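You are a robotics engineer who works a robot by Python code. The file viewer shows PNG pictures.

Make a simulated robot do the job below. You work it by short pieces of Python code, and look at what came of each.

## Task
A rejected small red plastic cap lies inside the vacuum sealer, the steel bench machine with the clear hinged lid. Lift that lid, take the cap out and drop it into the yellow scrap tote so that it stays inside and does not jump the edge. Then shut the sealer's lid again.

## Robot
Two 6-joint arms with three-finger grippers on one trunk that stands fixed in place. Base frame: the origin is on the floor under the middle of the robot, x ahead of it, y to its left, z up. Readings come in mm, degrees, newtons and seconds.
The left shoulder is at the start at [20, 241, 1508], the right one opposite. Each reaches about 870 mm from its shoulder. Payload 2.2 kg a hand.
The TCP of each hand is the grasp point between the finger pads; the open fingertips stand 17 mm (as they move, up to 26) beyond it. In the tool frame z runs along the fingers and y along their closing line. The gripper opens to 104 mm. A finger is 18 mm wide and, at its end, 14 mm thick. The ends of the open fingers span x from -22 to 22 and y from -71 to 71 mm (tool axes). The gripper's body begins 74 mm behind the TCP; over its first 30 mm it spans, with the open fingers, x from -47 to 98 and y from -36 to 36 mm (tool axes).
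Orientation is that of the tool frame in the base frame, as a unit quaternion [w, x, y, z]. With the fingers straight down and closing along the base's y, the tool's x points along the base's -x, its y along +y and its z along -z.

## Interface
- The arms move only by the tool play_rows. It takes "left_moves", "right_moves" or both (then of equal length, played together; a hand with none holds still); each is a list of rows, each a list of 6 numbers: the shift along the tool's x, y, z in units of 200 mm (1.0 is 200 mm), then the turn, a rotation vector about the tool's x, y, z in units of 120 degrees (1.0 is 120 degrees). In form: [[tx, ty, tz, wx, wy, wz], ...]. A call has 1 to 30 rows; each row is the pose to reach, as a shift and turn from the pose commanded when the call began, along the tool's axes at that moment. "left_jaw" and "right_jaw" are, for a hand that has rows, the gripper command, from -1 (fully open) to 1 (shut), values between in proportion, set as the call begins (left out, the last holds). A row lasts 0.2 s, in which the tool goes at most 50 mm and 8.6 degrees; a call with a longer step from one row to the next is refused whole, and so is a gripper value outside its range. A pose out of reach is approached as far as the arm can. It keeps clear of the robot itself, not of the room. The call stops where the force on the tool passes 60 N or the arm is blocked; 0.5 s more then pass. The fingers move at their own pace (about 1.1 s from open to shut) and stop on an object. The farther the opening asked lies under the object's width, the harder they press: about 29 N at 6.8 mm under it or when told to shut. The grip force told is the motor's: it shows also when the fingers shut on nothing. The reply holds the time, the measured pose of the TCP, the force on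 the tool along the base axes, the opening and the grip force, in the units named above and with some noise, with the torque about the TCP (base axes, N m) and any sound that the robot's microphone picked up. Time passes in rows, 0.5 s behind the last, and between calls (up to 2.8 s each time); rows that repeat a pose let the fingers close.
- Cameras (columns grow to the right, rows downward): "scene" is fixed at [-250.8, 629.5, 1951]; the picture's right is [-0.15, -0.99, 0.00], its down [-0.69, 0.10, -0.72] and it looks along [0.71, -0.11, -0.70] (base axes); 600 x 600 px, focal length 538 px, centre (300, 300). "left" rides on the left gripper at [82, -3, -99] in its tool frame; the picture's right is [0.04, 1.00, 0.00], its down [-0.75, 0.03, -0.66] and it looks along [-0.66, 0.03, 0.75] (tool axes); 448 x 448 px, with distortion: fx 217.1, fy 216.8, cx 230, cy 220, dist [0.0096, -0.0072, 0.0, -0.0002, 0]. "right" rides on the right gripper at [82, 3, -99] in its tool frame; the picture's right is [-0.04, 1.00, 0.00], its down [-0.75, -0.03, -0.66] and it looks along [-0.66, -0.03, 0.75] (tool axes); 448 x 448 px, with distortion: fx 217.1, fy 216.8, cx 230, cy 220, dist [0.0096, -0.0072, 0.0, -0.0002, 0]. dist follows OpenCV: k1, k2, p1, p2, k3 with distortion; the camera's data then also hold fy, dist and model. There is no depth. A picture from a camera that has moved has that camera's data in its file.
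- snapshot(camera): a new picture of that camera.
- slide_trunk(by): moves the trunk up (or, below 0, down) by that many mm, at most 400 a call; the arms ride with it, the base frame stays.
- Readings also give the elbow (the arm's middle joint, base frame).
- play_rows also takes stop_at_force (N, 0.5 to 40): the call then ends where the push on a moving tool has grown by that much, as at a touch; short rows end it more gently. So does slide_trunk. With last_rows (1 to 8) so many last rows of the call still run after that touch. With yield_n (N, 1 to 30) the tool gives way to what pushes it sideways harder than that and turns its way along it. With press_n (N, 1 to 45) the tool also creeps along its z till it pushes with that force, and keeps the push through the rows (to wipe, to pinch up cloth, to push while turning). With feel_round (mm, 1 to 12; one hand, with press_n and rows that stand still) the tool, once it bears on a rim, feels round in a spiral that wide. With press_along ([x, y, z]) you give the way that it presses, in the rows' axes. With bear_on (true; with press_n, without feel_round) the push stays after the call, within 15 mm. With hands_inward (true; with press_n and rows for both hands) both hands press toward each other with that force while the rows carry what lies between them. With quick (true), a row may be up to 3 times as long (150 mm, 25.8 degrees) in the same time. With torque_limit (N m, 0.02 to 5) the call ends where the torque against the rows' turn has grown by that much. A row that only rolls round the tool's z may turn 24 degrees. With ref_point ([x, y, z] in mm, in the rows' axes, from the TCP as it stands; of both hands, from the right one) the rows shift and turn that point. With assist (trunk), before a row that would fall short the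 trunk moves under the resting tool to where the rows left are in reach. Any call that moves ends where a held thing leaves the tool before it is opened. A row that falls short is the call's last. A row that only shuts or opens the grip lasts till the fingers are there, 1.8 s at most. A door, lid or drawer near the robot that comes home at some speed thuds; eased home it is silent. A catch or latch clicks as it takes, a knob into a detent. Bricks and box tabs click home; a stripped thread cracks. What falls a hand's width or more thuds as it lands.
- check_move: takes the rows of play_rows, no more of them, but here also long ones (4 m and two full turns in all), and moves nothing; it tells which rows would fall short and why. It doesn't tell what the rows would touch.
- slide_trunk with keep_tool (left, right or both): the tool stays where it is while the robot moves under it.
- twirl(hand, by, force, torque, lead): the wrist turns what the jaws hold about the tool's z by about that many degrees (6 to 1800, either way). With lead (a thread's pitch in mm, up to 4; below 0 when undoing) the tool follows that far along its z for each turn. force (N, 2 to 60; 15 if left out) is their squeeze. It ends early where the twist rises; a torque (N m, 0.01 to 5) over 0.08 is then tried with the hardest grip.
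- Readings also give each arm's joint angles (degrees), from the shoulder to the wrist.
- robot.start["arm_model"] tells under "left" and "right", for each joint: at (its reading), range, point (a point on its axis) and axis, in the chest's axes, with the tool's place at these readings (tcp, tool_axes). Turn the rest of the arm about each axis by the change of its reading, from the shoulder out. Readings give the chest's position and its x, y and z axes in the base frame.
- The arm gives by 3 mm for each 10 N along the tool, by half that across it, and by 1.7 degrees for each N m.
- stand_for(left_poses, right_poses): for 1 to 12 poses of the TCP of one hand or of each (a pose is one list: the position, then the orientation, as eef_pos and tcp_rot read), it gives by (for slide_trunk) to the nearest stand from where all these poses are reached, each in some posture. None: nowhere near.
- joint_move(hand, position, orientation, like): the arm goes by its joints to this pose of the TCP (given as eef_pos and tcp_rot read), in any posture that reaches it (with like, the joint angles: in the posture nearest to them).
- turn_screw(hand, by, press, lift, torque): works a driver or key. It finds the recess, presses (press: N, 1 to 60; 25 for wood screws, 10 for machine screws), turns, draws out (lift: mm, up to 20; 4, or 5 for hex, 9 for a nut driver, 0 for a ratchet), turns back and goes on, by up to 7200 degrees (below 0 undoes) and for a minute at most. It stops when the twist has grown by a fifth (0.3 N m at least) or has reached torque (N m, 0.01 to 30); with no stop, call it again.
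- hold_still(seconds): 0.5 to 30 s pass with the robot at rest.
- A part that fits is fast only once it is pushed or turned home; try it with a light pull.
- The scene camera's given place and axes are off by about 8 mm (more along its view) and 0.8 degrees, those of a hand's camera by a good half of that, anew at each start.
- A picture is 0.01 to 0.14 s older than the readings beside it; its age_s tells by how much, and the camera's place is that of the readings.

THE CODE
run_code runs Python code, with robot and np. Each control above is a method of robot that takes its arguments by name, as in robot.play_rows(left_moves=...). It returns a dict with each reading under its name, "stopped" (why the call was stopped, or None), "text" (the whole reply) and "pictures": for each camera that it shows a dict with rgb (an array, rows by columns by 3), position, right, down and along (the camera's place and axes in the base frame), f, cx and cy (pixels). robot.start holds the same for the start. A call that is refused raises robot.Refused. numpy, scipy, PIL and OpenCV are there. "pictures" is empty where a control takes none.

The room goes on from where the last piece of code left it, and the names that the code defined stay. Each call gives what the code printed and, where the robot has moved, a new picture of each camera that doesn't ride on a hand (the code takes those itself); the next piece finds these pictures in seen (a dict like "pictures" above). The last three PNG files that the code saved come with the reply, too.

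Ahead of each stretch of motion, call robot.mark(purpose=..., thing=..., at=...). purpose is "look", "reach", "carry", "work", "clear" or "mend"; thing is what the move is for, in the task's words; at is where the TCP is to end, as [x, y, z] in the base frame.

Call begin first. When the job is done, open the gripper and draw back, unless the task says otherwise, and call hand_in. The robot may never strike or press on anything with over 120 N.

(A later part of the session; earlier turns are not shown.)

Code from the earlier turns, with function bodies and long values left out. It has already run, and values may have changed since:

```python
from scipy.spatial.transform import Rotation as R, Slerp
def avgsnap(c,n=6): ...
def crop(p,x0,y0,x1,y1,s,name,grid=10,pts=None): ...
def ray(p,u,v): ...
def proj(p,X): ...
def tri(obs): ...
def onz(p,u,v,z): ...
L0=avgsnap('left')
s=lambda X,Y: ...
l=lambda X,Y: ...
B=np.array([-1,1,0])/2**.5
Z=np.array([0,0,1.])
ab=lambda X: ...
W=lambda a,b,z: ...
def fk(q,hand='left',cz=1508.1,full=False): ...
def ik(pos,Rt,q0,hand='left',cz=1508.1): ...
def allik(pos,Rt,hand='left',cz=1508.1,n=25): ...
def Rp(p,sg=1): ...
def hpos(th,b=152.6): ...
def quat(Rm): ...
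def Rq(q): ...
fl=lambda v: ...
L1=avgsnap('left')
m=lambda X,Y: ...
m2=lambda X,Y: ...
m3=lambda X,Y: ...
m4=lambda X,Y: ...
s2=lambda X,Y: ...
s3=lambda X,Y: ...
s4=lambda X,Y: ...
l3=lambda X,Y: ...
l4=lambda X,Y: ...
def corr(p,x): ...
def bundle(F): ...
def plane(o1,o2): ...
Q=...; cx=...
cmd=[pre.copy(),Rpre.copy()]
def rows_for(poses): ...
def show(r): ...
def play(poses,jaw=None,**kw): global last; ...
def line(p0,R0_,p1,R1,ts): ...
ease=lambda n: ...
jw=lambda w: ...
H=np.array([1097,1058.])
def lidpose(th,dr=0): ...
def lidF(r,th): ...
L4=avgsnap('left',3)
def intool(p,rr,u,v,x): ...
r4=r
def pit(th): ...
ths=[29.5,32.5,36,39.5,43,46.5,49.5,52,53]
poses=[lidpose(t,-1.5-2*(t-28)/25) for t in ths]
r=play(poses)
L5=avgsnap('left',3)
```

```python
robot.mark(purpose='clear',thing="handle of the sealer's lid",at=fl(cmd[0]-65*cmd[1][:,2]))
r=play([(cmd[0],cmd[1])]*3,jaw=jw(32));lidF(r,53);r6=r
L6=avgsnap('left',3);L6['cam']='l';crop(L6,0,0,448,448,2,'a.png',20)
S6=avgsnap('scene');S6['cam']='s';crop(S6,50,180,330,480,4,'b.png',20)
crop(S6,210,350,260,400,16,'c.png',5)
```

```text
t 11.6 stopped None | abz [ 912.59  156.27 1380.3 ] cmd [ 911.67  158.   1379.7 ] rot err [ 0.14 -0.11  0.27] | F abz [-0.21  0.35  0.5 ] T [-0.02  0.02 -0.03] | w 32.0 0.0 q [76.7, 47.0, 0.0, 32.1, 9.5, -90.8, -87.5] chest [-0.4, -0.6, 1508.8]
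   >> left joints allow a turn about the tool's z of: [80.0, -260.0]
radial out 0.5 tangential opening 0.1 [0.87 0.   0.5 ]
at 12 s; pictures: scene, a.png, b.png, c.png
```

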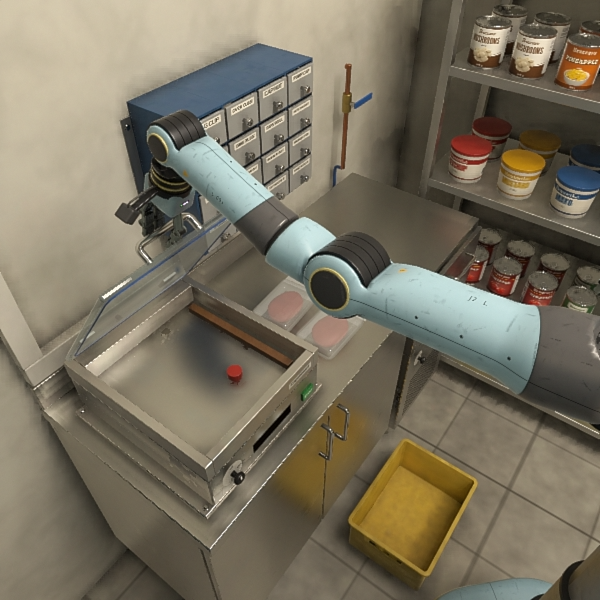

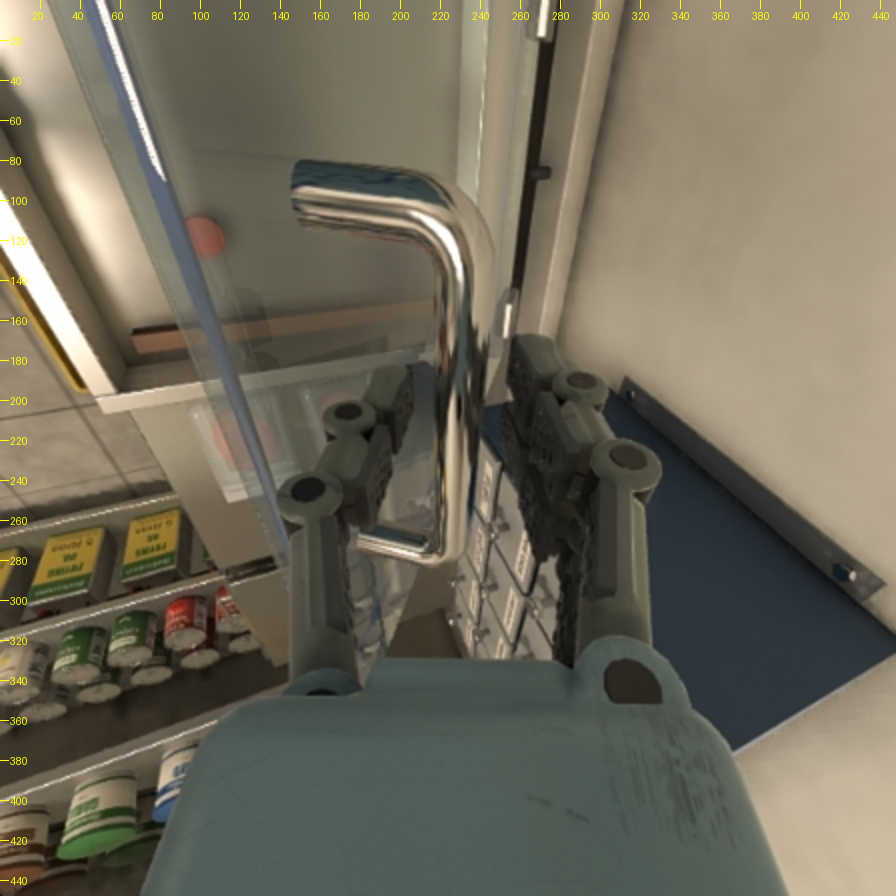

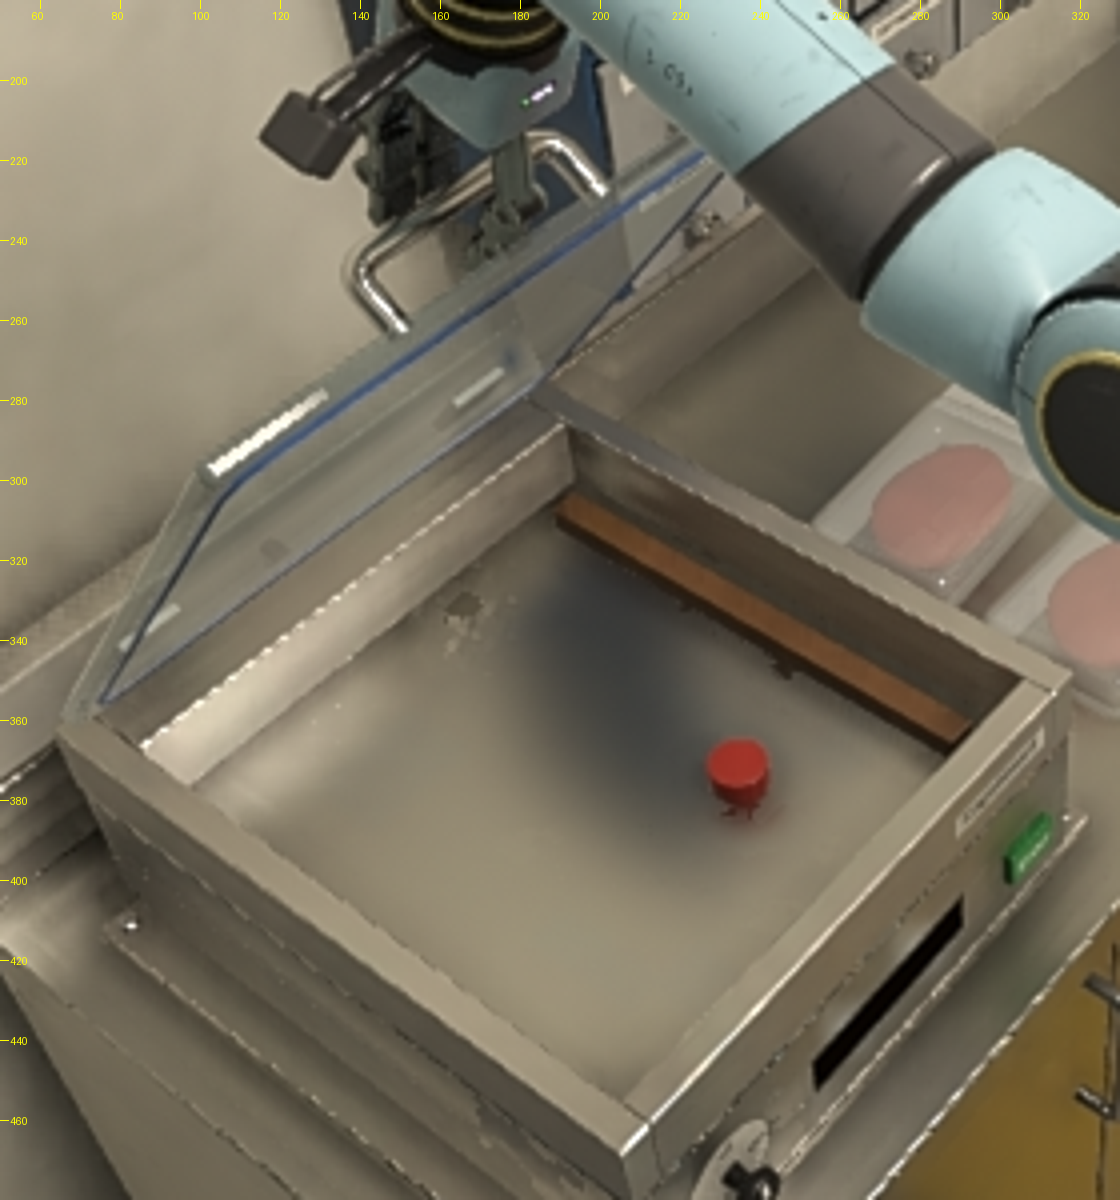

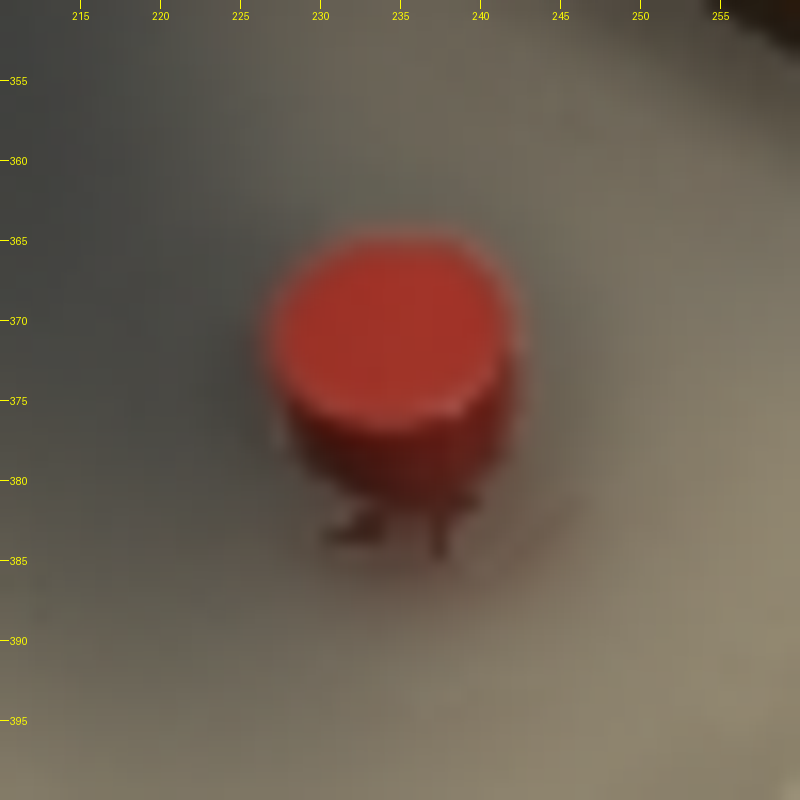

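```python
from scipy.interpolate import PchipInterpolator, CubicSpline
open_pose=(cmd[0].copy(),cmd[1].copy())
cS=corr(S6,cx)
top=onz(cS,50+140/4,180+745/4,1048);o,d=ray(cS,50+192/4,180+785/4)
t=((top-o)[:2]@d[:2])/(d[:2]@d[:2]);print('rim',ab(top),'floor',ab(o+t*d))
print('front inner',ab(onz(cS,50+622/4,180+1100/4,1048)),ab(onz(cS,50+1022/4,180+678/4,1048)))
def curve(pts,R0_,R1,n,r0=0.,r1=1.,ramp=2.0):
    pts=np.array(pts);s_=np.r_[0,np.cumsum(np.linalg.norm(np.diff(pts,axis=0),axis=1))];s_/=s_[-1]
    sp=PchipInterpolator(s_,pts);sl=Slerp([0,1],R.from_matrix([R0_,R1]))
    v=np.array([min(1,(i+.6)/ramp,(n-i-.4)/ramp) for i in range(n)]);ts=np.cumsum(v)/v.sum()
    return [(sp(min(t,1)),sl(np.clip((t-r0)/(r1-r0),0,1)).as_matrix()) for t in ts]
def sim(poses,cz=None):
    q=np.array(last['left_joint angles']);cz=cz or last['chest position'][2]
    for p,Rm in poses:
        q,e=ik(p,Rm,q,cz=cz);pts=fk(q,cz=cz,full=True)[2];print(ab(p),q,round(e,1),'elbow',ab(pts[3]),'wrist',ab(pts[5]))
p0=cmd[0];z0=cmd[1][:,2]
poses=curve([p0,p0-28*z0,p0-48*z0+W(-3,0,0),W(850,146,1440),W(800,130,1430),W(758,119,1390)],cmd[1],Rp(84),10,r0=.3)
sim(poses)
ck=robot.check_move(left_moves=rows_for(poses))['text'];print(ck)
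cap=Q['cap']
if ck.startswith('every row'):
    robot.mark(purpose='reach',thing='red plastic cap',at=fl([cap[0],cap[1],1022]))
    r=play(poses)
    if not r['stopped']:
        r=robot.slide_trunk(by=-285);last=r;cmd[0]=cmd[0]-285*Z;show(r);print(r['text'])
    L7=avgsnap('left',4);L7['cam']='l';r7=r;crop(L7,0,0,448,448,2,'a.png',20,pts=[proj(corr(L7,cx),cap)])
```

```text
rim [1064.78  316.96 1048.  ] floor [1058.79  302.22 1002.61]
front inner [ 712.71  316.45 1048.  ] [ 714.36   -0.64 1048.  ]
[ 909.18  158.   1386.9 ] [ 76.42  47.09   0.    33.37   9.66 -91.69 -87.16] 0.0 elbow [ 527.62  168.61 1483.91] wrist [ 829.64  157.95 1583.63]
[ 901.27  158.   1405.46] [ 75.84  47.54   0.    37.72  10.3  -95.61 -86.59] 0.0 elbow [ 527.36  171.46 1482.03] wrist [ 821.74  157.95 1602.19]
[ 888.28  157.67 1426.15] [  74.31   48.33    0.     44.     11.84 -100.74  -85.43] 0.0 elbow [ 526.64  176.67 1476.8 ] wrist [ 808.74  157.62 1622.88]
[ 865.87  151.21 1437.3 ] [  71.47   48.96    0.     51.25   14.53 -107.49  -82.97] 0.0 elbow [ 525.18  181.68 1466.46] wrist [ 792.5   151.16 1636.42]
[ 841.59  143.35 1439.61] [  68.58   49.46    0.     57.25   17.61 -113.78  -80.07] 0.0 elbow [ 523.35  186.26 1456.06] wrist [ 777.98  143.3  1642.06]
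[ 817.09  135.32 1435.24] [  61.78   52.18    0.     64.95   26.51 -115.    -74.44] 16.4 elbow [ 517.22  206.97 1436.5 ] wrist [ 760.91  143.9  1631.23]
[ 795.18  128.62 1427.95] [  52.14   57.59    0.     74.99   40.12 -115.    -65.37] 27.7 elbow [ 505.02  245.53 1420.31] wrist [ 734.19  149.38 1619.09]
[ 776.17  123.39 1413.5 ] [  45.7    61.03    0.     80.31   48.96 -115.    -58.98] 30.5 elbow [ 495.71  269.7  1414.84] wrist [ 719.27  149.15 1606.59]
[ 762.63  120.03 1396.94] [  41.7    62.5     0.     82.7    53.62 -115.    -55.43] 29.4 elbow [ 490.12  281.18 1411.06] wrist [ 713.38  146.23 1593.33]
[ 758.  119. 1390.] [  40.39   62.81    0.     83.29   54.96 -115.    -54.39] 28.6 elbow [ 488.35  284.17 1409.43] wrist [ 712.16  144.87 1587.7 ]
left hand would fall short: row 6, 7, 8, 9, 10 (row 6: joint 5 at its end (1 is at the shoulder); short by 21.0 mm and 2.0 degrees; another posture of the arm reaches the last pose; with assist the robot looks for a place from which the rows are in reach)
at 12 s; pictures: scene
```

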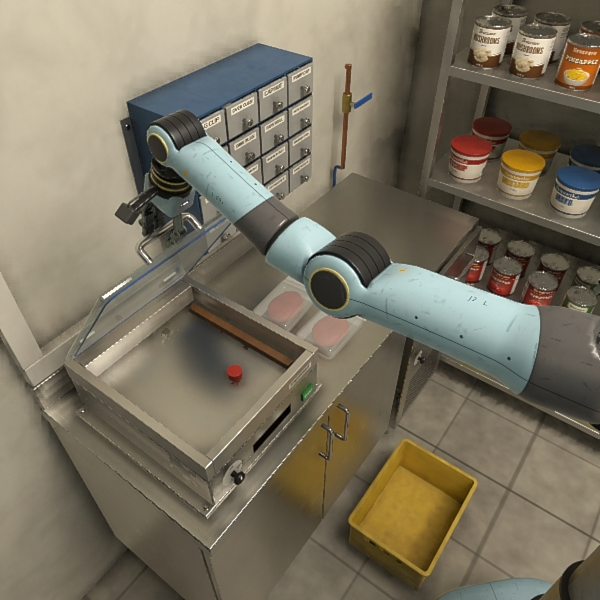

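```python
poses=curve([p0,p0-28*z0,p0-48*z0+W(-3,0,0),W(850,150,1440),W(800,138,1420),W(770,126,1360),W(764,119,1285)],cmd[1],Rp(78),12,r0=.55)
sim(poses)
print(ik(W(820,119,1022),Rp(87),[40,50,0,60,30,-90,-60],cz=1328))
ck=robot.check_move(left_moves=rows_for(poses))['text'];print(ck)
if ck.startswith('every row'):
    robot.mark(purpose='reach',thing='red plastic cap',at=fl([cap[0],cap[1],1022]))
    r=play(poses)
    if not r['stopped']:
        r=robot.slide_trunk(by=-180);last=r;cmd[0]=cmd[0]-180*Z;show(r);print(r['text'])
    L7=avgsnap('left',4);L7['cam']='l';r7=r;crop(L7,0,0,448,448,2,'a.png',20,pts=[proj(corr(L7,cx),cap)])
```

```text
[ 908.82  158.   1387.87] [ 76.39  47.11   0.    33.58   9.68 -91.89 -87.13] 0.0 elbow [ 527.61  168.74 1483.83] wrist [ 829.28  157.95 1584.6 ]
[ 899.65  158.02 1408.98] [ 75.76  47.62   0.    38.51  10.41 -96.34 -86.49] 0.0 elbow [ 527.32  171.99 1481.8 ] wrist [ 820.11  157.97 1605.72]
[ 882.54  156.96 1429.91] [  72.9    48.78    0.     46.86   13.08 -102.53  -84.57] 0.0 elbow [ 525.93  179.94 1471.79] wrist [ 803.    156.91 1626.64]
[ 854.48  150.99 1439.74] [  66.2    51.04    0.     59.08   19.37 -109.35  -79.55] 0.0 elbow [ 521.22  196.98 1449.96] wrist [ 774.95  150.94 1636.47]
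[ 826.46  144.89 1434.95] [  58.33   54.16    0.     69.9    27.34 -113.18  -72.75] 0.0 elbow [ 513.2   221.02 1429.58] wrist [ 746.92  144.84 1631.68]
[ 801.6   138.54 1421.31] [  50.21   57.69    0.     78.74   35.6  -113.95  -65.17] 0.0 elbow [ 502.79  248.21 1415.16] wrist [ 722.06  138.5  1618.04]
[ 785.08  132.83 1401.05] [  43.98   59.99    0.     83.5    41.32 -113.03  -59.73] 0.0 elbow [ 494.16  266.92 1406.77] wrist [ 709.22  132.79 1599.22]
[ 772.92  127.94 1372.99] [  38.51   61.21    0.     85.79   45.49 -111.4   -55.91] 0.0 elbow [ 486.53  279.61 1398.73] wrist [ 704.65  127.89 1573.91]
[ 767.99  123.98 1345.52] [  35.21   60.76    0.     85.65   46.88 -109.89  -54.63] 0.0 elbow [ 481.93  282.38 1389.71] wrist [ 707.4   123.94 1548.88]
[ 765.01  120.81 1317.41] [  32.68   59.66    0.     84.6    47.26 -108.43  -54.33] 0.0 elbow [ 477.99  281.69 1379.65] wrist [ 712.2   120.77 1522.93]
[ 763.96  119.27 1293.99] [  31.09   58.44    0.     83.09   47.04 -107.18  -54.74] 0.0 elbow [ 475.05  279.33 1371.04] wrist [ 717.43  119.23 1501.03]
[ 764.  119. 1285.] [  30.62   57.91    0.     82.33   46.82 -106.68  -55.07] 0.0 elbow [ 474.03  277.97 1367.75] wrist [ 719.83  118.96 1492.55]
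(array([ 49.31,  44.89,   0.  ,  45.16,  27.33, -99.35, -75.76]), np.float64(3.130797974222076e-13))
every row is in reach
t 14.4 stopped None | abz [ 763.04  119.71 1283.1 ] cmd [ 764.  119. 1285.] rot err [-0.03 -0.23 -0.09] | F abz [-0.49 -0.35  0.2 ] T [-0.04 -0.03 -0.01] | w 32.0 0.1 q [30.2, 58.4, 0.0, 82.9, 47.6, -106.6, -54.5] chest [-0.5, -0.6, 1508.8]
   >> left joints allow a turn about the tool's z of: [110.0, -220.0]
t 17.1 stopped None | abz [ 762.54  119.36 1106.1 ] cmd [ 764.  119. 1105.] rot err [-0.09 -0.08 -0.08] | F abz [0.71 0.14 0.8 ] T [-0.02 -0.02 -0.02] | w 32.0 0.1 q [30.1, 59.4, 0.0, 83.6, 48.8, -106.2, -53.8] chest [4.7, -0.4, 1327.8]
time_s: 17.1
left_eef_pos: [454.8, 623.6, 1106.1]
left_tcp_rot: [0.041, 0.38, 0.919, 0.097]
left_ft_force: [0.4, 0.6, 0.8]
left_wrist_torque: [0.0, -0.03, -0.02]
left_width: 32.0
left_finger_force: 0.1
left_joint angles: [30.1, 59.4, 0.0, 83.6, 48.8, -106.2, -53.8]
left_elbow: [134.6, 535.0, 1191.3]
right_eef_pos: [515.0, -241.7, 938.0]
right_tcp_rot: [0.0, 0.001, 1.0, -0.001]
right_ft_force: [0.6, 0.0, -0.5]
right_wrist_torque: [-0.03, 0.02, 0.0]
right_width: 103.9
right_finger_force: 0.2
right_joint angles: [29.7, 0.0, 0.0, 86.4, -0.1, -115.2, 0.0]
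right_elbow: [214.5, -242.1, 1040.4]
trunk travel left (down, up): [-520.0, 222.0]
chest position: [4.7, -0.4, 1327.8]
chest axes: [[0.9999, 0.0, -0.0153], [0.0, 1.0, -0.0001], [0.0153, 0.0001, 0.9999]]
at 17 s; pictures: scene, a.png
```

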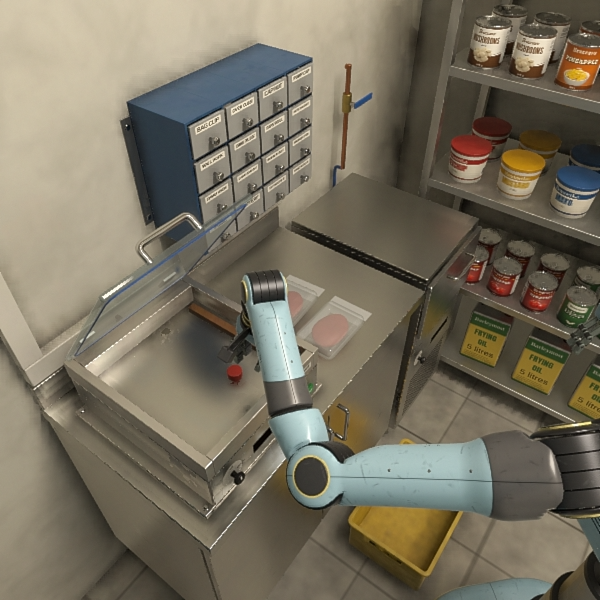

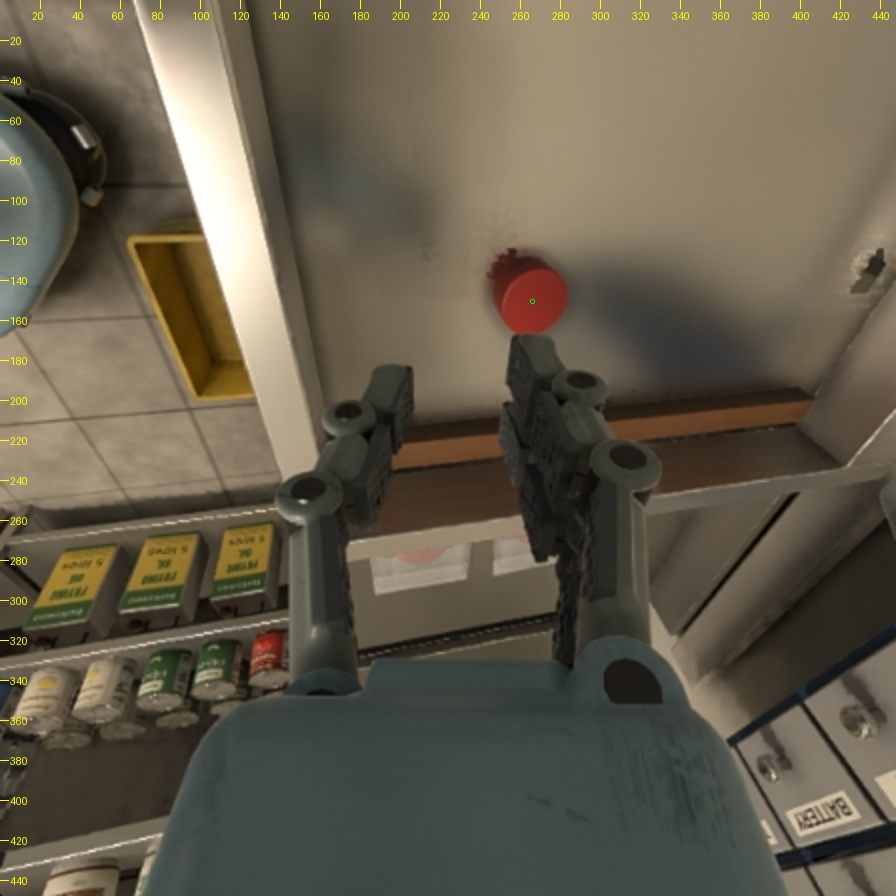

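```python
c7=corr(L7,cx)
X,e=tri([(c7,266.8,149.7),(cS,234.3,370.7),(corr(L1,cx),*m(628,578)[1:]),(corr(L4,cx),167.5,134),(corr(L0,cx),324.4,155.4)]);print(ab(X),e);cap=X
# floor corner and rim corner at back right
for nm,o in {'rimBR':[(c7,422,233.5),(cS,50+566/4,180+423/4)],'barTopBackL':[(c7,406.5,199),(cS,50+557/4,180+513/4)],'barTopBackR':[(c7,397,213),(cS,50+579/4,180+493/4)],'barBot':[(c7,399,193.5),(cS,50+559/4,180+526/4)]}.items():
    X,e=tri(o);print(nm,ab(X),e)
circ=lambda c,z,rr=16.8:[proj(c,[cap[0]+rr*np.cos(t),cap[1]+rr*np.sin(t),z]) for t in np.linspace(0,6.28,30)]
crop(L7,230,110,300,180,12,'a.png',5,pts=circ(c7,cap[2])+circ(c7,cap[2]-16))
crop(S6,210,350,260,400,16,'b.png',5,pts=circ(cS,cap[2])+circ(cS,cap[2]-16))
```

```text
[ 820.67  118.34 1012.69] [1.2, 1.1, 0.6, 1.1, 0.6]
rimBR [1065.33   -2.95 1043.7 ] [0.6, 0.6]
barTopBackL [1039.07   38.23 1013.14] [0.1, 0.1]
barTopBackR [1040.47   15.06 1012.68] [2.1, 2.1]
barBot [1043.41   35.74  996.8 ] [0.4, 0.4]
at 17 s; pictures: a.png, b.png
```

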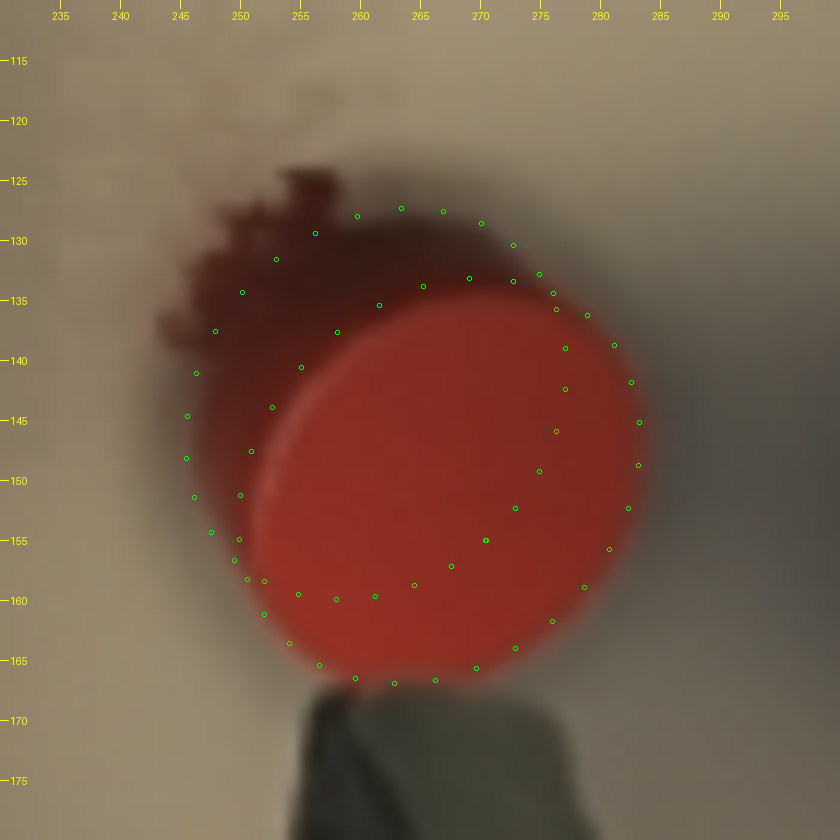

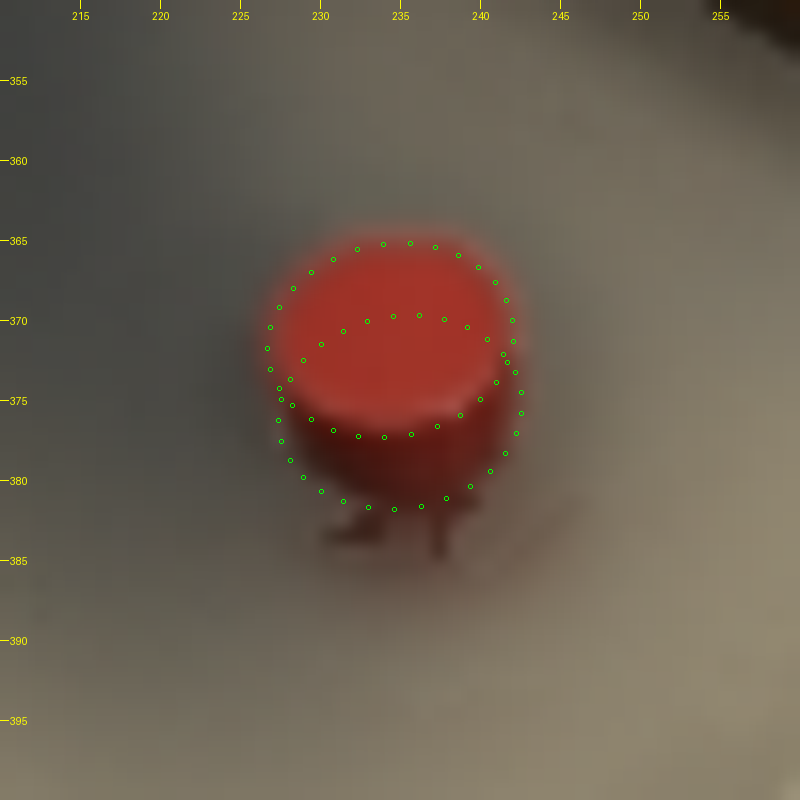

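```python
Rc=Rp(88);gc=W(820.5,118.3,1023)
poses=curve([cmd[0],W(800,118.6,1078),W(817,118.4,1050),gc],cmd[1],Rc,8,r1=.8,ramp=3)
ck=robot.check_move(left_moves=rows_for(poses))['text'];print(ck)
assert ck.startswith('every row')
robot.mark(purpose='reach',thing='red plastic cap',at=fl(gc))
r=play(poses,jaw=jw(58))
L8=avgsnap('left',3);L8['cam']='l';crop(L8,130,100,330,300,4,'a.png',20,pts=[proj(corr(L8,cx),cap)])
if not r['stopped'] and np.linalg.norm(r['left_ft_force'])<4 and np.linalg.norm(np.array(r['left_eef_pos'])-gc)<3:
    r=play([(gc,Rc)],jaw=jw(25))
    L9=avgsnap('left',3);L9['cam']='l';crop(L9,130,100,330,300,4,'b.png',20)
```

```text
every row is in reach
t 19.0 stopped None | abz [ 820.1   119.22 1024.9 ] cmd [ 820.5  118.3 1023. ] rot err [-0.05 -0.15  0.18] | F abz [-0.07  0.49  4.2 ] T [ 0.06  0.14 -0.01] | w 57.9 0.4 q [50.7, 45.3, 0.0, 44.8, 27.7, -100.5, -76.2] chest [3.9, -0.4, 1328.6]
   >> left joints allow a turn about the tool's z of: [90.0, -240.0]
at 19 s; pictures: scene, a.png
```

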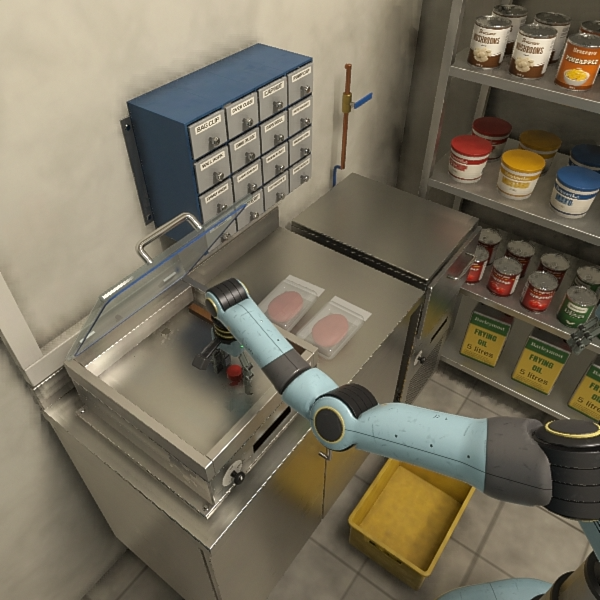

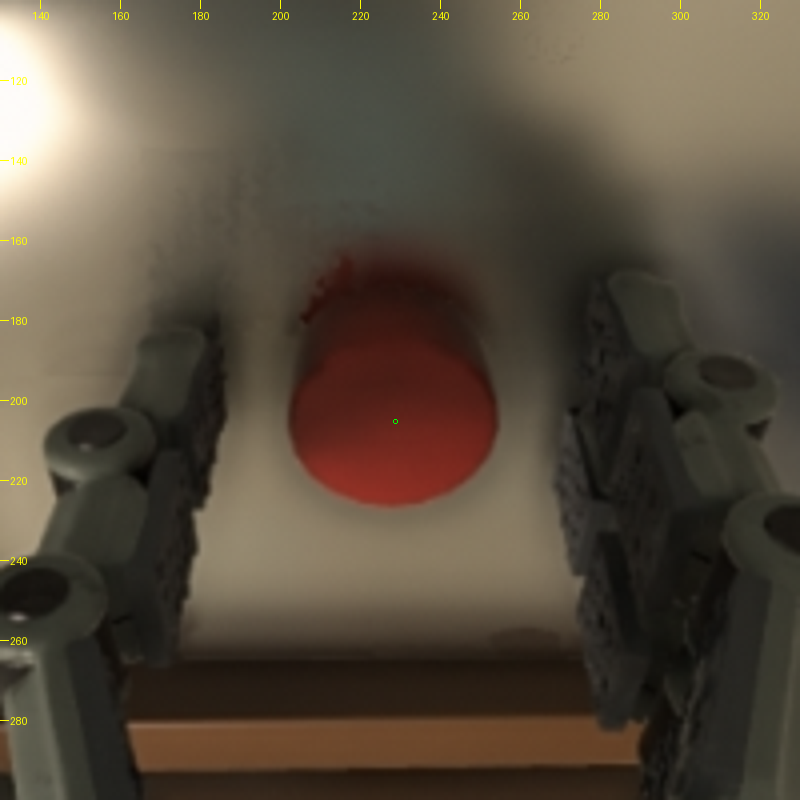

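```python
gc2=gc+3.2*Z
robot.mark(purpose='reach',thing='red plastic cap',at=fl(gc2))
r=play([(gc2,Rc)]*3,jaw=jw(24))
L9=avgsnap('left',3);L9['cam']='l';crop(L9,130,100,330,300,4,'b.png',20)
tote=np.mean([Q['ti%d'%i] for i in (1,2,3,4)],0);print(tote,ab(tote))
for yaw in [0,-45]:
  for z in [110,150,200,250,300]:
    print(yaw,z,[robot.stand_for(left_poses=[fl([tote[0]-dx,tote[1]+dx,z])+quat(R.from_euler('z',yaw,degrees=True).as_matrix()@Rp(pp))])['text'][:20] for dx in [0,30] for pp in [88,75]])
```

```text
t 19.6 stopped None | abz [ 820.6   117.59 1027.2 ] cmd [ 820.5  118.3 1026.2] rot err [ 0.06 -0.19  0.07] | F abz [-0.57  0.42  1.  ] T [0.01 0.01 0.01] | w 33.9 25.1 q [50.7, 45.3, 0.0, 45.0, 27.7, -100.8, -76.2] chest [5.1, 0.7, 1328.4]
   >> left joints allow a turn about the tool's z of: [90.0, -240.0]
[509.08 123.16 189.17] [ 447.06 -272.89  189.17]
0 110 ['by: None', 'by: None', 'by: -500.0', 'by: None']
0 150 ['by: -500.0', 'by: None', 'by: -500.0', 'by: None']
0 200 ['by: None', 'by: None', 'by: None', 'by: None']
0 250 ['by: -400.0', 'by: None', 'by: -400.0', 'by: None']
0 300 ['by: None', 'by: None', 'by: None', 'by: None']
-45 110 ['by: -500.0', 'by: None', 'by: -500.0', 'by: -500.0']
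-45 150 ['by: -500.0', 'by: None', 'by: -500.0', 'by: None']
-45 200 ['by: None', 'by: None', 'by: None', 'by: -400.0']
-45 250 ['by: -400.0', 'by: None', 'by: -400.0', 'by: None']
-45 300 ['by: None', 'by: None', 'by: None', 'by: None']
at 20 s; pictures: scene, b.png
```

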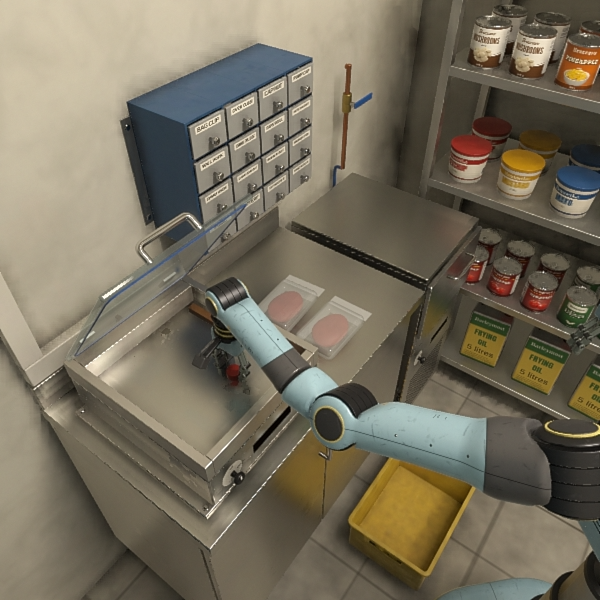

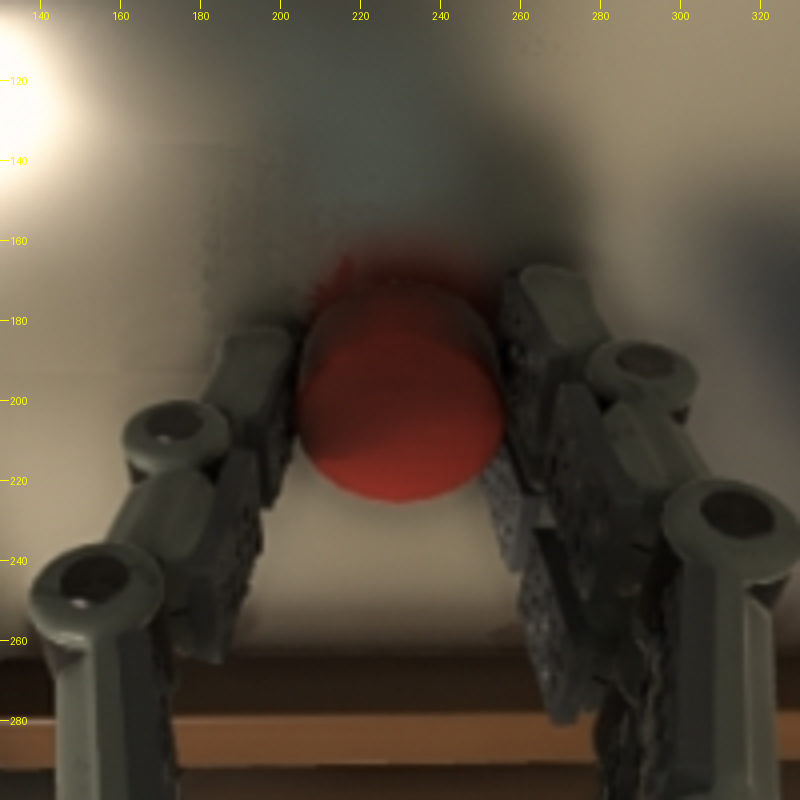

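```python
tg=W(442,-262,740)
poses=curve([cmd[0],W(812,118,1062),W(775,108,1104),W(690,60,1118),W(570,-50,1075),W(475,-190,930),tg],Rc,Rc,19,ramp=3)
sim(poses)
print(max(np.linalg.norm(poses[i+1][0]-poses[i][0]) for i in range(len(poses)-1)))
ck=robot.check_move(left_moves=rows_for(poses))['text'];print(ck)
assert ck.startswith('every row')
robot.mark(purpose='carry',thing='red plastic cap to the yellow scrap tote',at=fl(W(442,-262,220)))
r=play(poses)
L10=avgsnap('left',2);L10['cam']='l';crop(L10,0,0,448,448,2,'a.png',20,pts=[proj(corr(L10,cx),W(442,-262,z)) for z in (0,190)])
```

```text
[ 819.3   118.61 1036.4 ] [  51.38   44.93    0.     44.55   26.47 -101.56  -76.28] 0.0 elbow [ 503.29  180.29 1200.9 ] wrist [ 811.84  118.56 1248.47]
[ 812.35  118.03 1061.09] [  50.61   46.13    0.     49.8    28.16 -105.94  -74.44] 0.0 elbow [ 502.83  187.87 1201.38] wrist [ 804.89  117.99 1273.16]
[ 786.75  112.15 1096.74] [  46.62   48.67    0.     62.06   34.01 -113.6   -68.28] 0.0 elbow [ 497.73  207.5  1195.21] wrist [ 779.29  112.11 1308.81]
[ 747.76   95.81 1111.36] [  37.02   53.2     0.     77.87   46.47 -115.    -56.44] 10.0 elbow [ 483.27  246.15 1182.92] wrist [ 733.58  104.9  1319.55]
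[ 703.4    70.27 1117.52] [  29.82   56.23    0.     91.09   55.85 -115.    -44.43] 15.8 elbow [ 471.73  272.51 1178.34] wrist [ 685.45   87.44 1324.46]
[ 666.31   39.55 1115.72] [  26.37   55.48    0.     99.84   59.17 -115.    -36.02] 21.5 elbow [ 464.57  276.13 1168.01] wrist [ 647.19   65.35 1321.31]
[ 629.84    6.91 1105.11] [  23.65   52.27    0.    106.85   59.23 -115.    -29.55] 28.3 elbow [ 455.48  269.19 1148.57] wrist [ 611.53   42.93 1308.97]
[ 595.08  -25.52 1089.16] [  21.2    47.16    0.    112.17   56.71 -115.    -25.36] 36.5 elbow [ 441.95  254.75 1122.19] wrist [ 579.57   22.31 1290.44]
[ 564.29  -55.88 1071.34] [  19.07   40.74    0.    115.56   52.1  -115.    -23.79] 45.4 elbow [ 423.05  234.49 1092.91] wrist [ 553.22    3.46 1268.85]
[ 537.58  -87.86 1047.56] [  17.34   31.32    0.    116.32   43.   -115.    -26.21] 53.4 elbow [ 392.74  200.37 1057.95] wrist [ 531.47  -21.62 1238.93]
[ 514.5  -121.47 1016.78] [  16.57   16.33    0.    113.65   23.81 -115.    -35.01] 54.8 elbow [ 339.56  137.71 1021.76] wrist [ 505.51  -67.75 1199.32]
[ 495.18 -153.66  981.45] [  17.85   -2.15    0.    107.35   -5.13 -115.    -47.2 ] 38.1 elbow [ 270.01   52.61 1011.64] wrist [ 467.14 -141.12 1169.4 ]
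[ 479.76 -181.38  944.06] [  19.83   -6.95    0.     99.69   -9.61 -115.    -47.33] 13.4 elbow [ 256.85   25.21 1018.6 ] wrist [ 464.38 -178.38 1148.06]
[ 467.77 -203.15  905.89] [  20.33   -9.49    0.     92.67  -11.16 -111.55  -46.05] 0.0 elbow [ 247.62   13.19 1021.92] wrist [ 460.31 -203.19 1117.96]
[ 457.39 -222.9   864.11] [  19.83  -11.59    0.     85.11  -12.75 -103.65  -44.35] 0.0 elbow [ 236.39    6.92 1022.8 ] wrist [ 449.93 -222.94 1076.18]
[ 449.11 -240.41  818.79] [ 20.42 -12.62   0.    75.57 -13.37 -95.   -42.01] 0.0 elbow [ 234.03    0.69 1025.53] wrist [ 441.65 -240.45 1030.86]
[ 444.18 -253.23  776.98] [ 22.22 -12.75   0.    65.13 -13.33 -86.64 -39.6 ] 0.0 elbow [ 240.11   -6.45 1030.39] wrist [ 436.72 -253.26  989.05]
[ 442.4  -259.81  750.22] [ 24.17 -12.52   0.    57.2  -13.1  -80.84 -37.96] 0.0 elbow [ 248.27  -12.73 1035.57] wrist [ 434.94 -259.85  962.29]
[ 442. -262.  740.] [ 25.14 -12.38   0.    53.79 -12.98 -78.46 -37.3 ] 0.0 elbow [ 252.4   -15.7  1038.25] wrist [ 434.54 -262.03  952.07]
51.55207193357043
left hand would fall short: row 4, 5, 6, 7, 8, 9, 10, 11, 12, 13, 14, 15, 16, 17, 18, 19 (row 4: joint 5 at its end (1 is at the shoulder); short by 32.0 mm and 0.0 degrees; the last pose is in reach with the trunk moved by 50.0 mm; with assist the robot looks for a place from which the rows are in reach)
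Traceback (most recent call last):
  File "code23", line 7, in <module>
    assert ck.startswith('every row')
           ~~~~~~~~~~~~~^^^^^^^^^^^^^
AssertionError
at 20 s; pictures: scene
```

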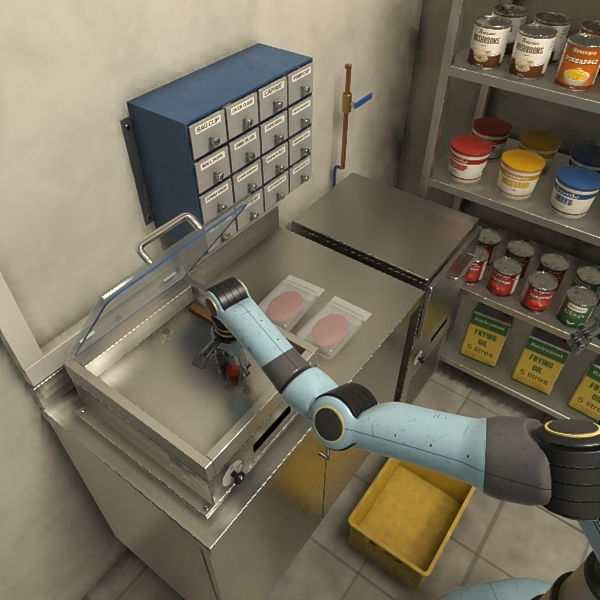

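```python
def curveR(keys,n,ramp=3.):
    pts=np.array([k[0] for k in keys]);s_=np.r_[0,np.cumsum(np.linalg.norm(np.diff(pts,axis=0),axis=1))];s_/=s_[-1]
    R0_=keys[0][1];rv=np.array([R.from_matrix(k[1]@R0_.T).as_rotvec() for k in keys])
    sp=PchipInterpolator(s_,pts);sr=PchipInterpolator(s_,rv)
    v=np.array([min(1,(i+.6)/ramp,(n-i-.4)/ramp) for i in range(n)]);ts=np.minimum(np.cumsum(v)/v.sum(),1)
    return [(sp(t),R.from_rotvec(sr(t)).as_matrix()@R0_) for t in ts]
def lean(fx,fy): return R.from_rotvec(np.radians([fy,-fx,0])).as_matrix()@Rp(90)
print(lean(10,0)[:,2],lean(0,10)[:,2])
tg=W(447,-250,740);Rt_=lean(3,-12)
poses=curveR([(cmd[0],Rc),(W(812,118,1062),Rp(87)),(W(775,108,1100),Rp(82)),(W(690,60,1110),lean(11,6)),(W(570,-45,1060),lean(14,2)),(W(478,-175,925),lean(8,-8)),(tg,Rt_)],20)
sim(poses)
print(max(np.linalg.norm(poses[i+1][0]-poses[i][0]) for i in range(len(poses)-1)))
ck=robot.check_move(left_moves=rows_for(poses))['text'];print(ck)
assert ck.startswith('every row')
robot.mark(purpose='carry',thing='red plastic cap to the yellow scrap tote',at=fl(W(447,-250,220)))
r=play(poses)
L10=avgsnap('left',2);L10['cam']='l';crop(L10,0,0,448,448,2,'a.png',20,pts=[proj(corr(L10,cx),W(447,-250,z)) for z in (0,190)])
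```

```text
[ 0.17  0.   -0.98] [ 0.    0.17 -0.98]
[ 819.51  118.59 1035.67] [  51.29   44.92    0.     44.55   26.49 -101.4   -76.27] 0.0 elbow [ 503.14  180.37 1200.55] wrist [ 811.74  118.54 1247.73]
[ 813.35  118.13 1058.53] [  49.63   46.31    0.     50.74   28.66 -105.16  -73.98] 0.0 elbow [ 501.37  190.39 1198.42] wrist [ 802.8   118.09 1270.47]
[ 790.32  113.22 1090.93] [  42.4    50.03    0.     66.68   35.7  -109.95  -65.88] 0.0 elbow [ 491.23  221.54 1186.47] wrist [ 766.9   112.08 1301.83]
[ 754.47   98.84 1104.3 ] [  33.53   54.5     0.     81.75   45.46 -110.49  -54.75] 0.0 elbow [ 477.6   258.33 1179.43] wrist [ 720.41  102.48 1313.72]
[ 713.72   76.57 1109.09] [  26.3    57.92    0.     94.41   52.85 -109.03  -43.59] 0.0 elbow [ 466.26  285.76 1178.79] wrist [ 672.48   86.64 1317.  ]
[ 677.76   50.18 1109.26] [  23.37   57.05    0.    103.25   54.04 -109.92  -35.91] 0.0 elbow [ 460.01  288.08 1169.45] wrist [ 632.55   64.46 1316.09]
[ 643.82   22.1  1100.65] [  21.88   52.84    0.    109.83   51.88 -112.13  -30.74] 0.0 elbow [ 452.25  275.34 1147.68] wrist [ 597.5    41.15 1306.86]
[ 610.88   -6.54 1085.35] [  20.64   46.17    0.    114.8    47.28 -114.91  -27.87] 0.0 elbow [ 438.7   252.24 1117.05] wrist [ 565.49   17.98 1291.18]
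[ 580.61  -34.59 1067.06] [  18.19   39.99    0.    118.53   43.03 -115.    -26.39] 5.3 elbow [ 418.72  234.01 1088.45] wrist [ 537.69    1.75 1270.6 ]
[ 554.11  -62.06 1047.66] [  16.26   32.71    0.    120.19   37.5  -115.    -27.29] 11.1 elbow [ 393.25  209.83 1060.04] wrist [ 516.45  -15.08 1248.49]
[ 530.38  -91.83 1022.79] [  15.1    23.46    0.    119.09   29.85 -115.    -30.78] 14.6 elbow [ 359.63  174.38 1032.69] wrist [ 501.27  -39.05 1221.53]
[ 509.65 -121.95  993.38] [  14.94   13.44    0.    115.41   20.54 -115.    -35.67] 12.1 elbow [ 322.3   131.28 1014.06] wrist [ 489.6   -71.73 1193.16]
[ 492.31 -150.02  961.02] [  15.83    5.3     0.    109.73   12.79 -115.    -39.49] 2.3 elbow [ 293.33   92.32 1008.28] wrist [ 482.96 -107.6  1167.5 ]
[ 478.78 -173.61  927.32] [  15.51    0.75    0.    103.91    9.27 -111.07  -41.18] 0.0 elbow [ 273.08   74.09 1006.21] wrist [ 478.28 -132.03 1135.41]
[ 468.1  -193.32  891.99] [  15.1    -2.27    0.     97.63    7.14 -105.62  -42.19] 0.0 elbow [ 258.6    62.97 1005.58] wrist [ 473.82 -151.62 1099.97]
[ 459.03 -211.8   853.39] [ 15.35  -4.38   0.    89.94   5.98 -99.32 -42.78] 0.0 elbow [ 250.51   53.18 1006.81] wrist [ 470.56 -170.22 1061.15]
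[ 452.13 -228.49  811.83] [ 16.55  -5.66   0.    80.53   5.59 -92.18 -43.16] 0.0 elbow [ 249.73   43.17 1010.04] wrist [ 468.86 -187.43 1019.35]
[ 448.34 -241.05  773.68] [ 18.66  -6.18   0.    70.52   5.75 -85.16 -43.51] 0.0 elbow [ 255.68   32.82 1015.21] wrist [ 468.95 -200.9   981.02]
[ 447.18 -247.73  749.3 ] [ 20.64  -6.28   0.    63.13   6.04 -80.29 -43.8 ] 0.0 elbow [ 262.89   24.84 1020.23] wrist [ 469.83 -208.41  956.6 ]
[ 447. -250.  740.] [ 21.56  -6.27   0.    60.02   6.19 -78.31 -43.94] 0.0 elbow [ 266.42   21.36 1022.67] wrist [ 470.34 -211.06  947.29]
46.93129063993648
left hand would fall short: row 9, 10, 11, 12, 13, 14 (row 9: joint 5 at its end (1 is at the shoulder); short by 23.0 mm and 1.0 degrees; another posture of the arm reaches the last pose; with assist the robot looks for a place from which the rows are in reach)
Traceback (most recent call last):
  File "code24", line 15, in <module>
    assert ck.startswith('every row')
           ~~~~~~~~~~~~~^^^^^^^^^^^^^
AssertionError
at 20 s; pictures: scene
```

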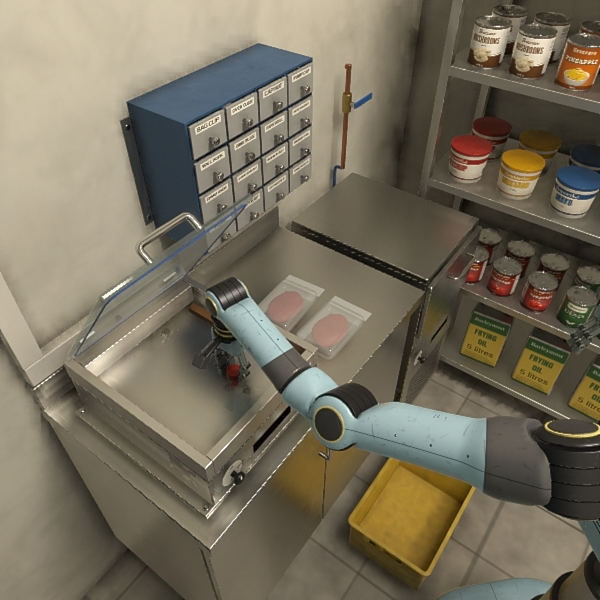

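```python
poses=curveR([(cmd[0],Rc),(W(812,118,1062),Rp(87)),(W(775,108,1100),Rp(81)),(W(690,58,1108),lean(14,7)),(W(575,-50,1040),lean(22,2)),(W(480,-178,910),lean(13,-8)),(tg,Rt_)],20)
sim(poses)
ck=robot.check_move(left_moves=rows_for(poses))['text'];print(ck)
assert ck.startswith('every row')
robot.mark(purpose='carry',thing='red plastic cap to the yellow scrap tote',at=fl(W(447,-250,220)))
r=play(poses)
L10=avgsnap('left',2);L10['cam']='l';crop(L10,0,0,448,448,2,'a.png',20,pts=[proj(corr(L10,cx),W(447,-250,z)) for z in (0,190)])
```

```text
[ 819.53  118.59 1035.53] [  51.3    44.91    0.     44.51   26.48 -101.38  -76.28] 0.0 elbow [ 503.16  180.3  1200.57] wrist [ 811.79  118.54 1247.59]
[ 813.51  118.15 1058.08] [  49.68   46.28    0.     50.58   28.6  -105.09  -74.04] 0.0 elbow [ 501.44  190.12 1198.51] wrist [ 803.07  118.1  1270.03]
[ 791.17  113.54 1090.42] [  42.12   50.12    0.     66.93   35.68 -109.55  -65.79] 0.0 elbow [ 490.79  222.46 1185.94] wrist [ 766.18  112.16 1301.14]
[ 756.07   99.4  1103.27] [  32.4    55.15    0.     82.69   45.82 -108.97  -54.15] 0.0 elbow [ 475.88  263.19 1179.45] wrist [ 717.27  103.56 1311.85]
[ 715.91   77.18 1107.15] [  24.05   59.61    0.     95.84   53.73 -105.61  -42.38] 0.0 elbow [ 463.27  296.19 1182.59] wrist [ 667.22   89.8  1313.3 ]
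[ 681.43   50.35 1107.41] [  20.06   60.07    0.    105.17   55.29 -104.14  -34.05] 0.0 elbow [ 456.31  305.11 1178.3 ] wrist [ 625.33   70.42 1311.08]
[ 650.62   22.37 1096.98] [  17.31   57.23    0.    112.04   53.17 -103.38  -28.44] 0.0 elbow [ 447.93  300.96 1160.41] wrist [ 589.57   51.45 1298.11]
[ 620.61   -5.66 1077.51] [  14.68   51.63    0.    117.26   48.37 -103.21  -25.29] 0.0 elbow [ 433.51  287.84 1130.36] wrist [ 557.05   33.37 1276.17]
[ 592.1   -33.1  1054.32] [  12.72   43.41    0.    120.55   41.37 -104.4   -25.23] 0.0 elbow [ 410.82  263.5  1092.2 ] wrist [ 528.87   14.4  1251.23]
[ 565.7   -59.65 1032.11] [  11.85   33.62    0.    121.82   33.33 -106.91  -27.91] 0.0 elbow [ 381.18  228.35 1055.27] wrist [ 506.17   -7.24 1228.93]
[ 541.2   -88.3  1008.12] [  11.69   23.28    0.    120.71   25.18 -108.99  -32.26] 0.0 elbow [ 346.38  186.2  1026.16] wrist [ 489.93  -33.21 1206.53]
[ 519.01 -117.97  981.27] [  11.7    14.02    0.    117.47   18.12 -109.24  -36.54] 0.0 elbow [ 311.87  146.49 1008.84] wrist [ 479.15  -61.68 1181.95]
[ 499.79 -146.35  951.96] [  11.81    6.75    0.    112.61   12.89 -107.68  -39.69] 0.0 elbow [ 283.2   114.67 1001.37] wrist [ 472.39  -90.17 1154.75]
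[ 484.19 -171.1   920.6 ] [  12.      1.61    0.    106.7     9.4  -104.71  -41.64] 0.0 elbow [262.58  91.89 999.49] wrist [ 468.13 -116.18 1124.94]
[ 472.15 -191.36  887.05] [  12.28   -1.81    0.    100.08    7.12 -100.65  -42.76] 0.0 elbow [ 249.23   76.25 1000.03] wrist [ 465.11 -138.54 1092.45]
[ 461.95 -210.21  850.05] [ 13.21  -4.15   0.    91.98   5.87 -95.74 -43.32] 0.0 elbow [ 242.96   62.68 1002.46] wrist [ 463.75 -160.13 1056.24]
[ 453.95 -227.39  809.86] [ 15.14  -5.56   0.    82.01   5.47 -90.02 -43.54] 0.0 elbow [ 244.61   49.14 1006.98] wrist [ 464.39 -180.83 1016.63]
[ 449.19 -240.5   772.79] [ 17.95  -6.15   0.    71.33   5.67 -84.21 -43.68] 0.0 elbow [ 253.11   35.69 1013.52] wrist [ 466.8  -197.73  979.89]
[ 447.42 -247.57  749.06] [ 20.43  -6.27   0.    63.38   6.01 -80.04 -43.85] 0.0 elbow [ 262.14   25.67 1019.69] wrist [ 469.23 -207.52  956.3 ]
[ 447. -250.  740.] [ 21.56  -6.27   0.    60.02   6.19 -78.31 -43.94] 0.0 elbow [ 266.42   21.36 1022.67] wrist [ 470.34 -211.06  947.29]
every row is in reach
t 24.1 stopped None | abz [ 445.97 -250.67  738.8 ] cmd [ 447. -250.  740.] rot err [-0.09 -0.06  0.09] | F abz [ 0.92 -0.35 -0.7 ] T [0.01 0.01 0.  ] | w 33.9 24.9 q [21.2, -6.5, 0.0, 62.0, 5.9, -78.8, -44.0] chest [5.3, 0.6, 1328.5]
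   >> left joints allow a turn about the tool's z of: [120.0, -210.0]
at 24 s; pictures: scene, a.png
```

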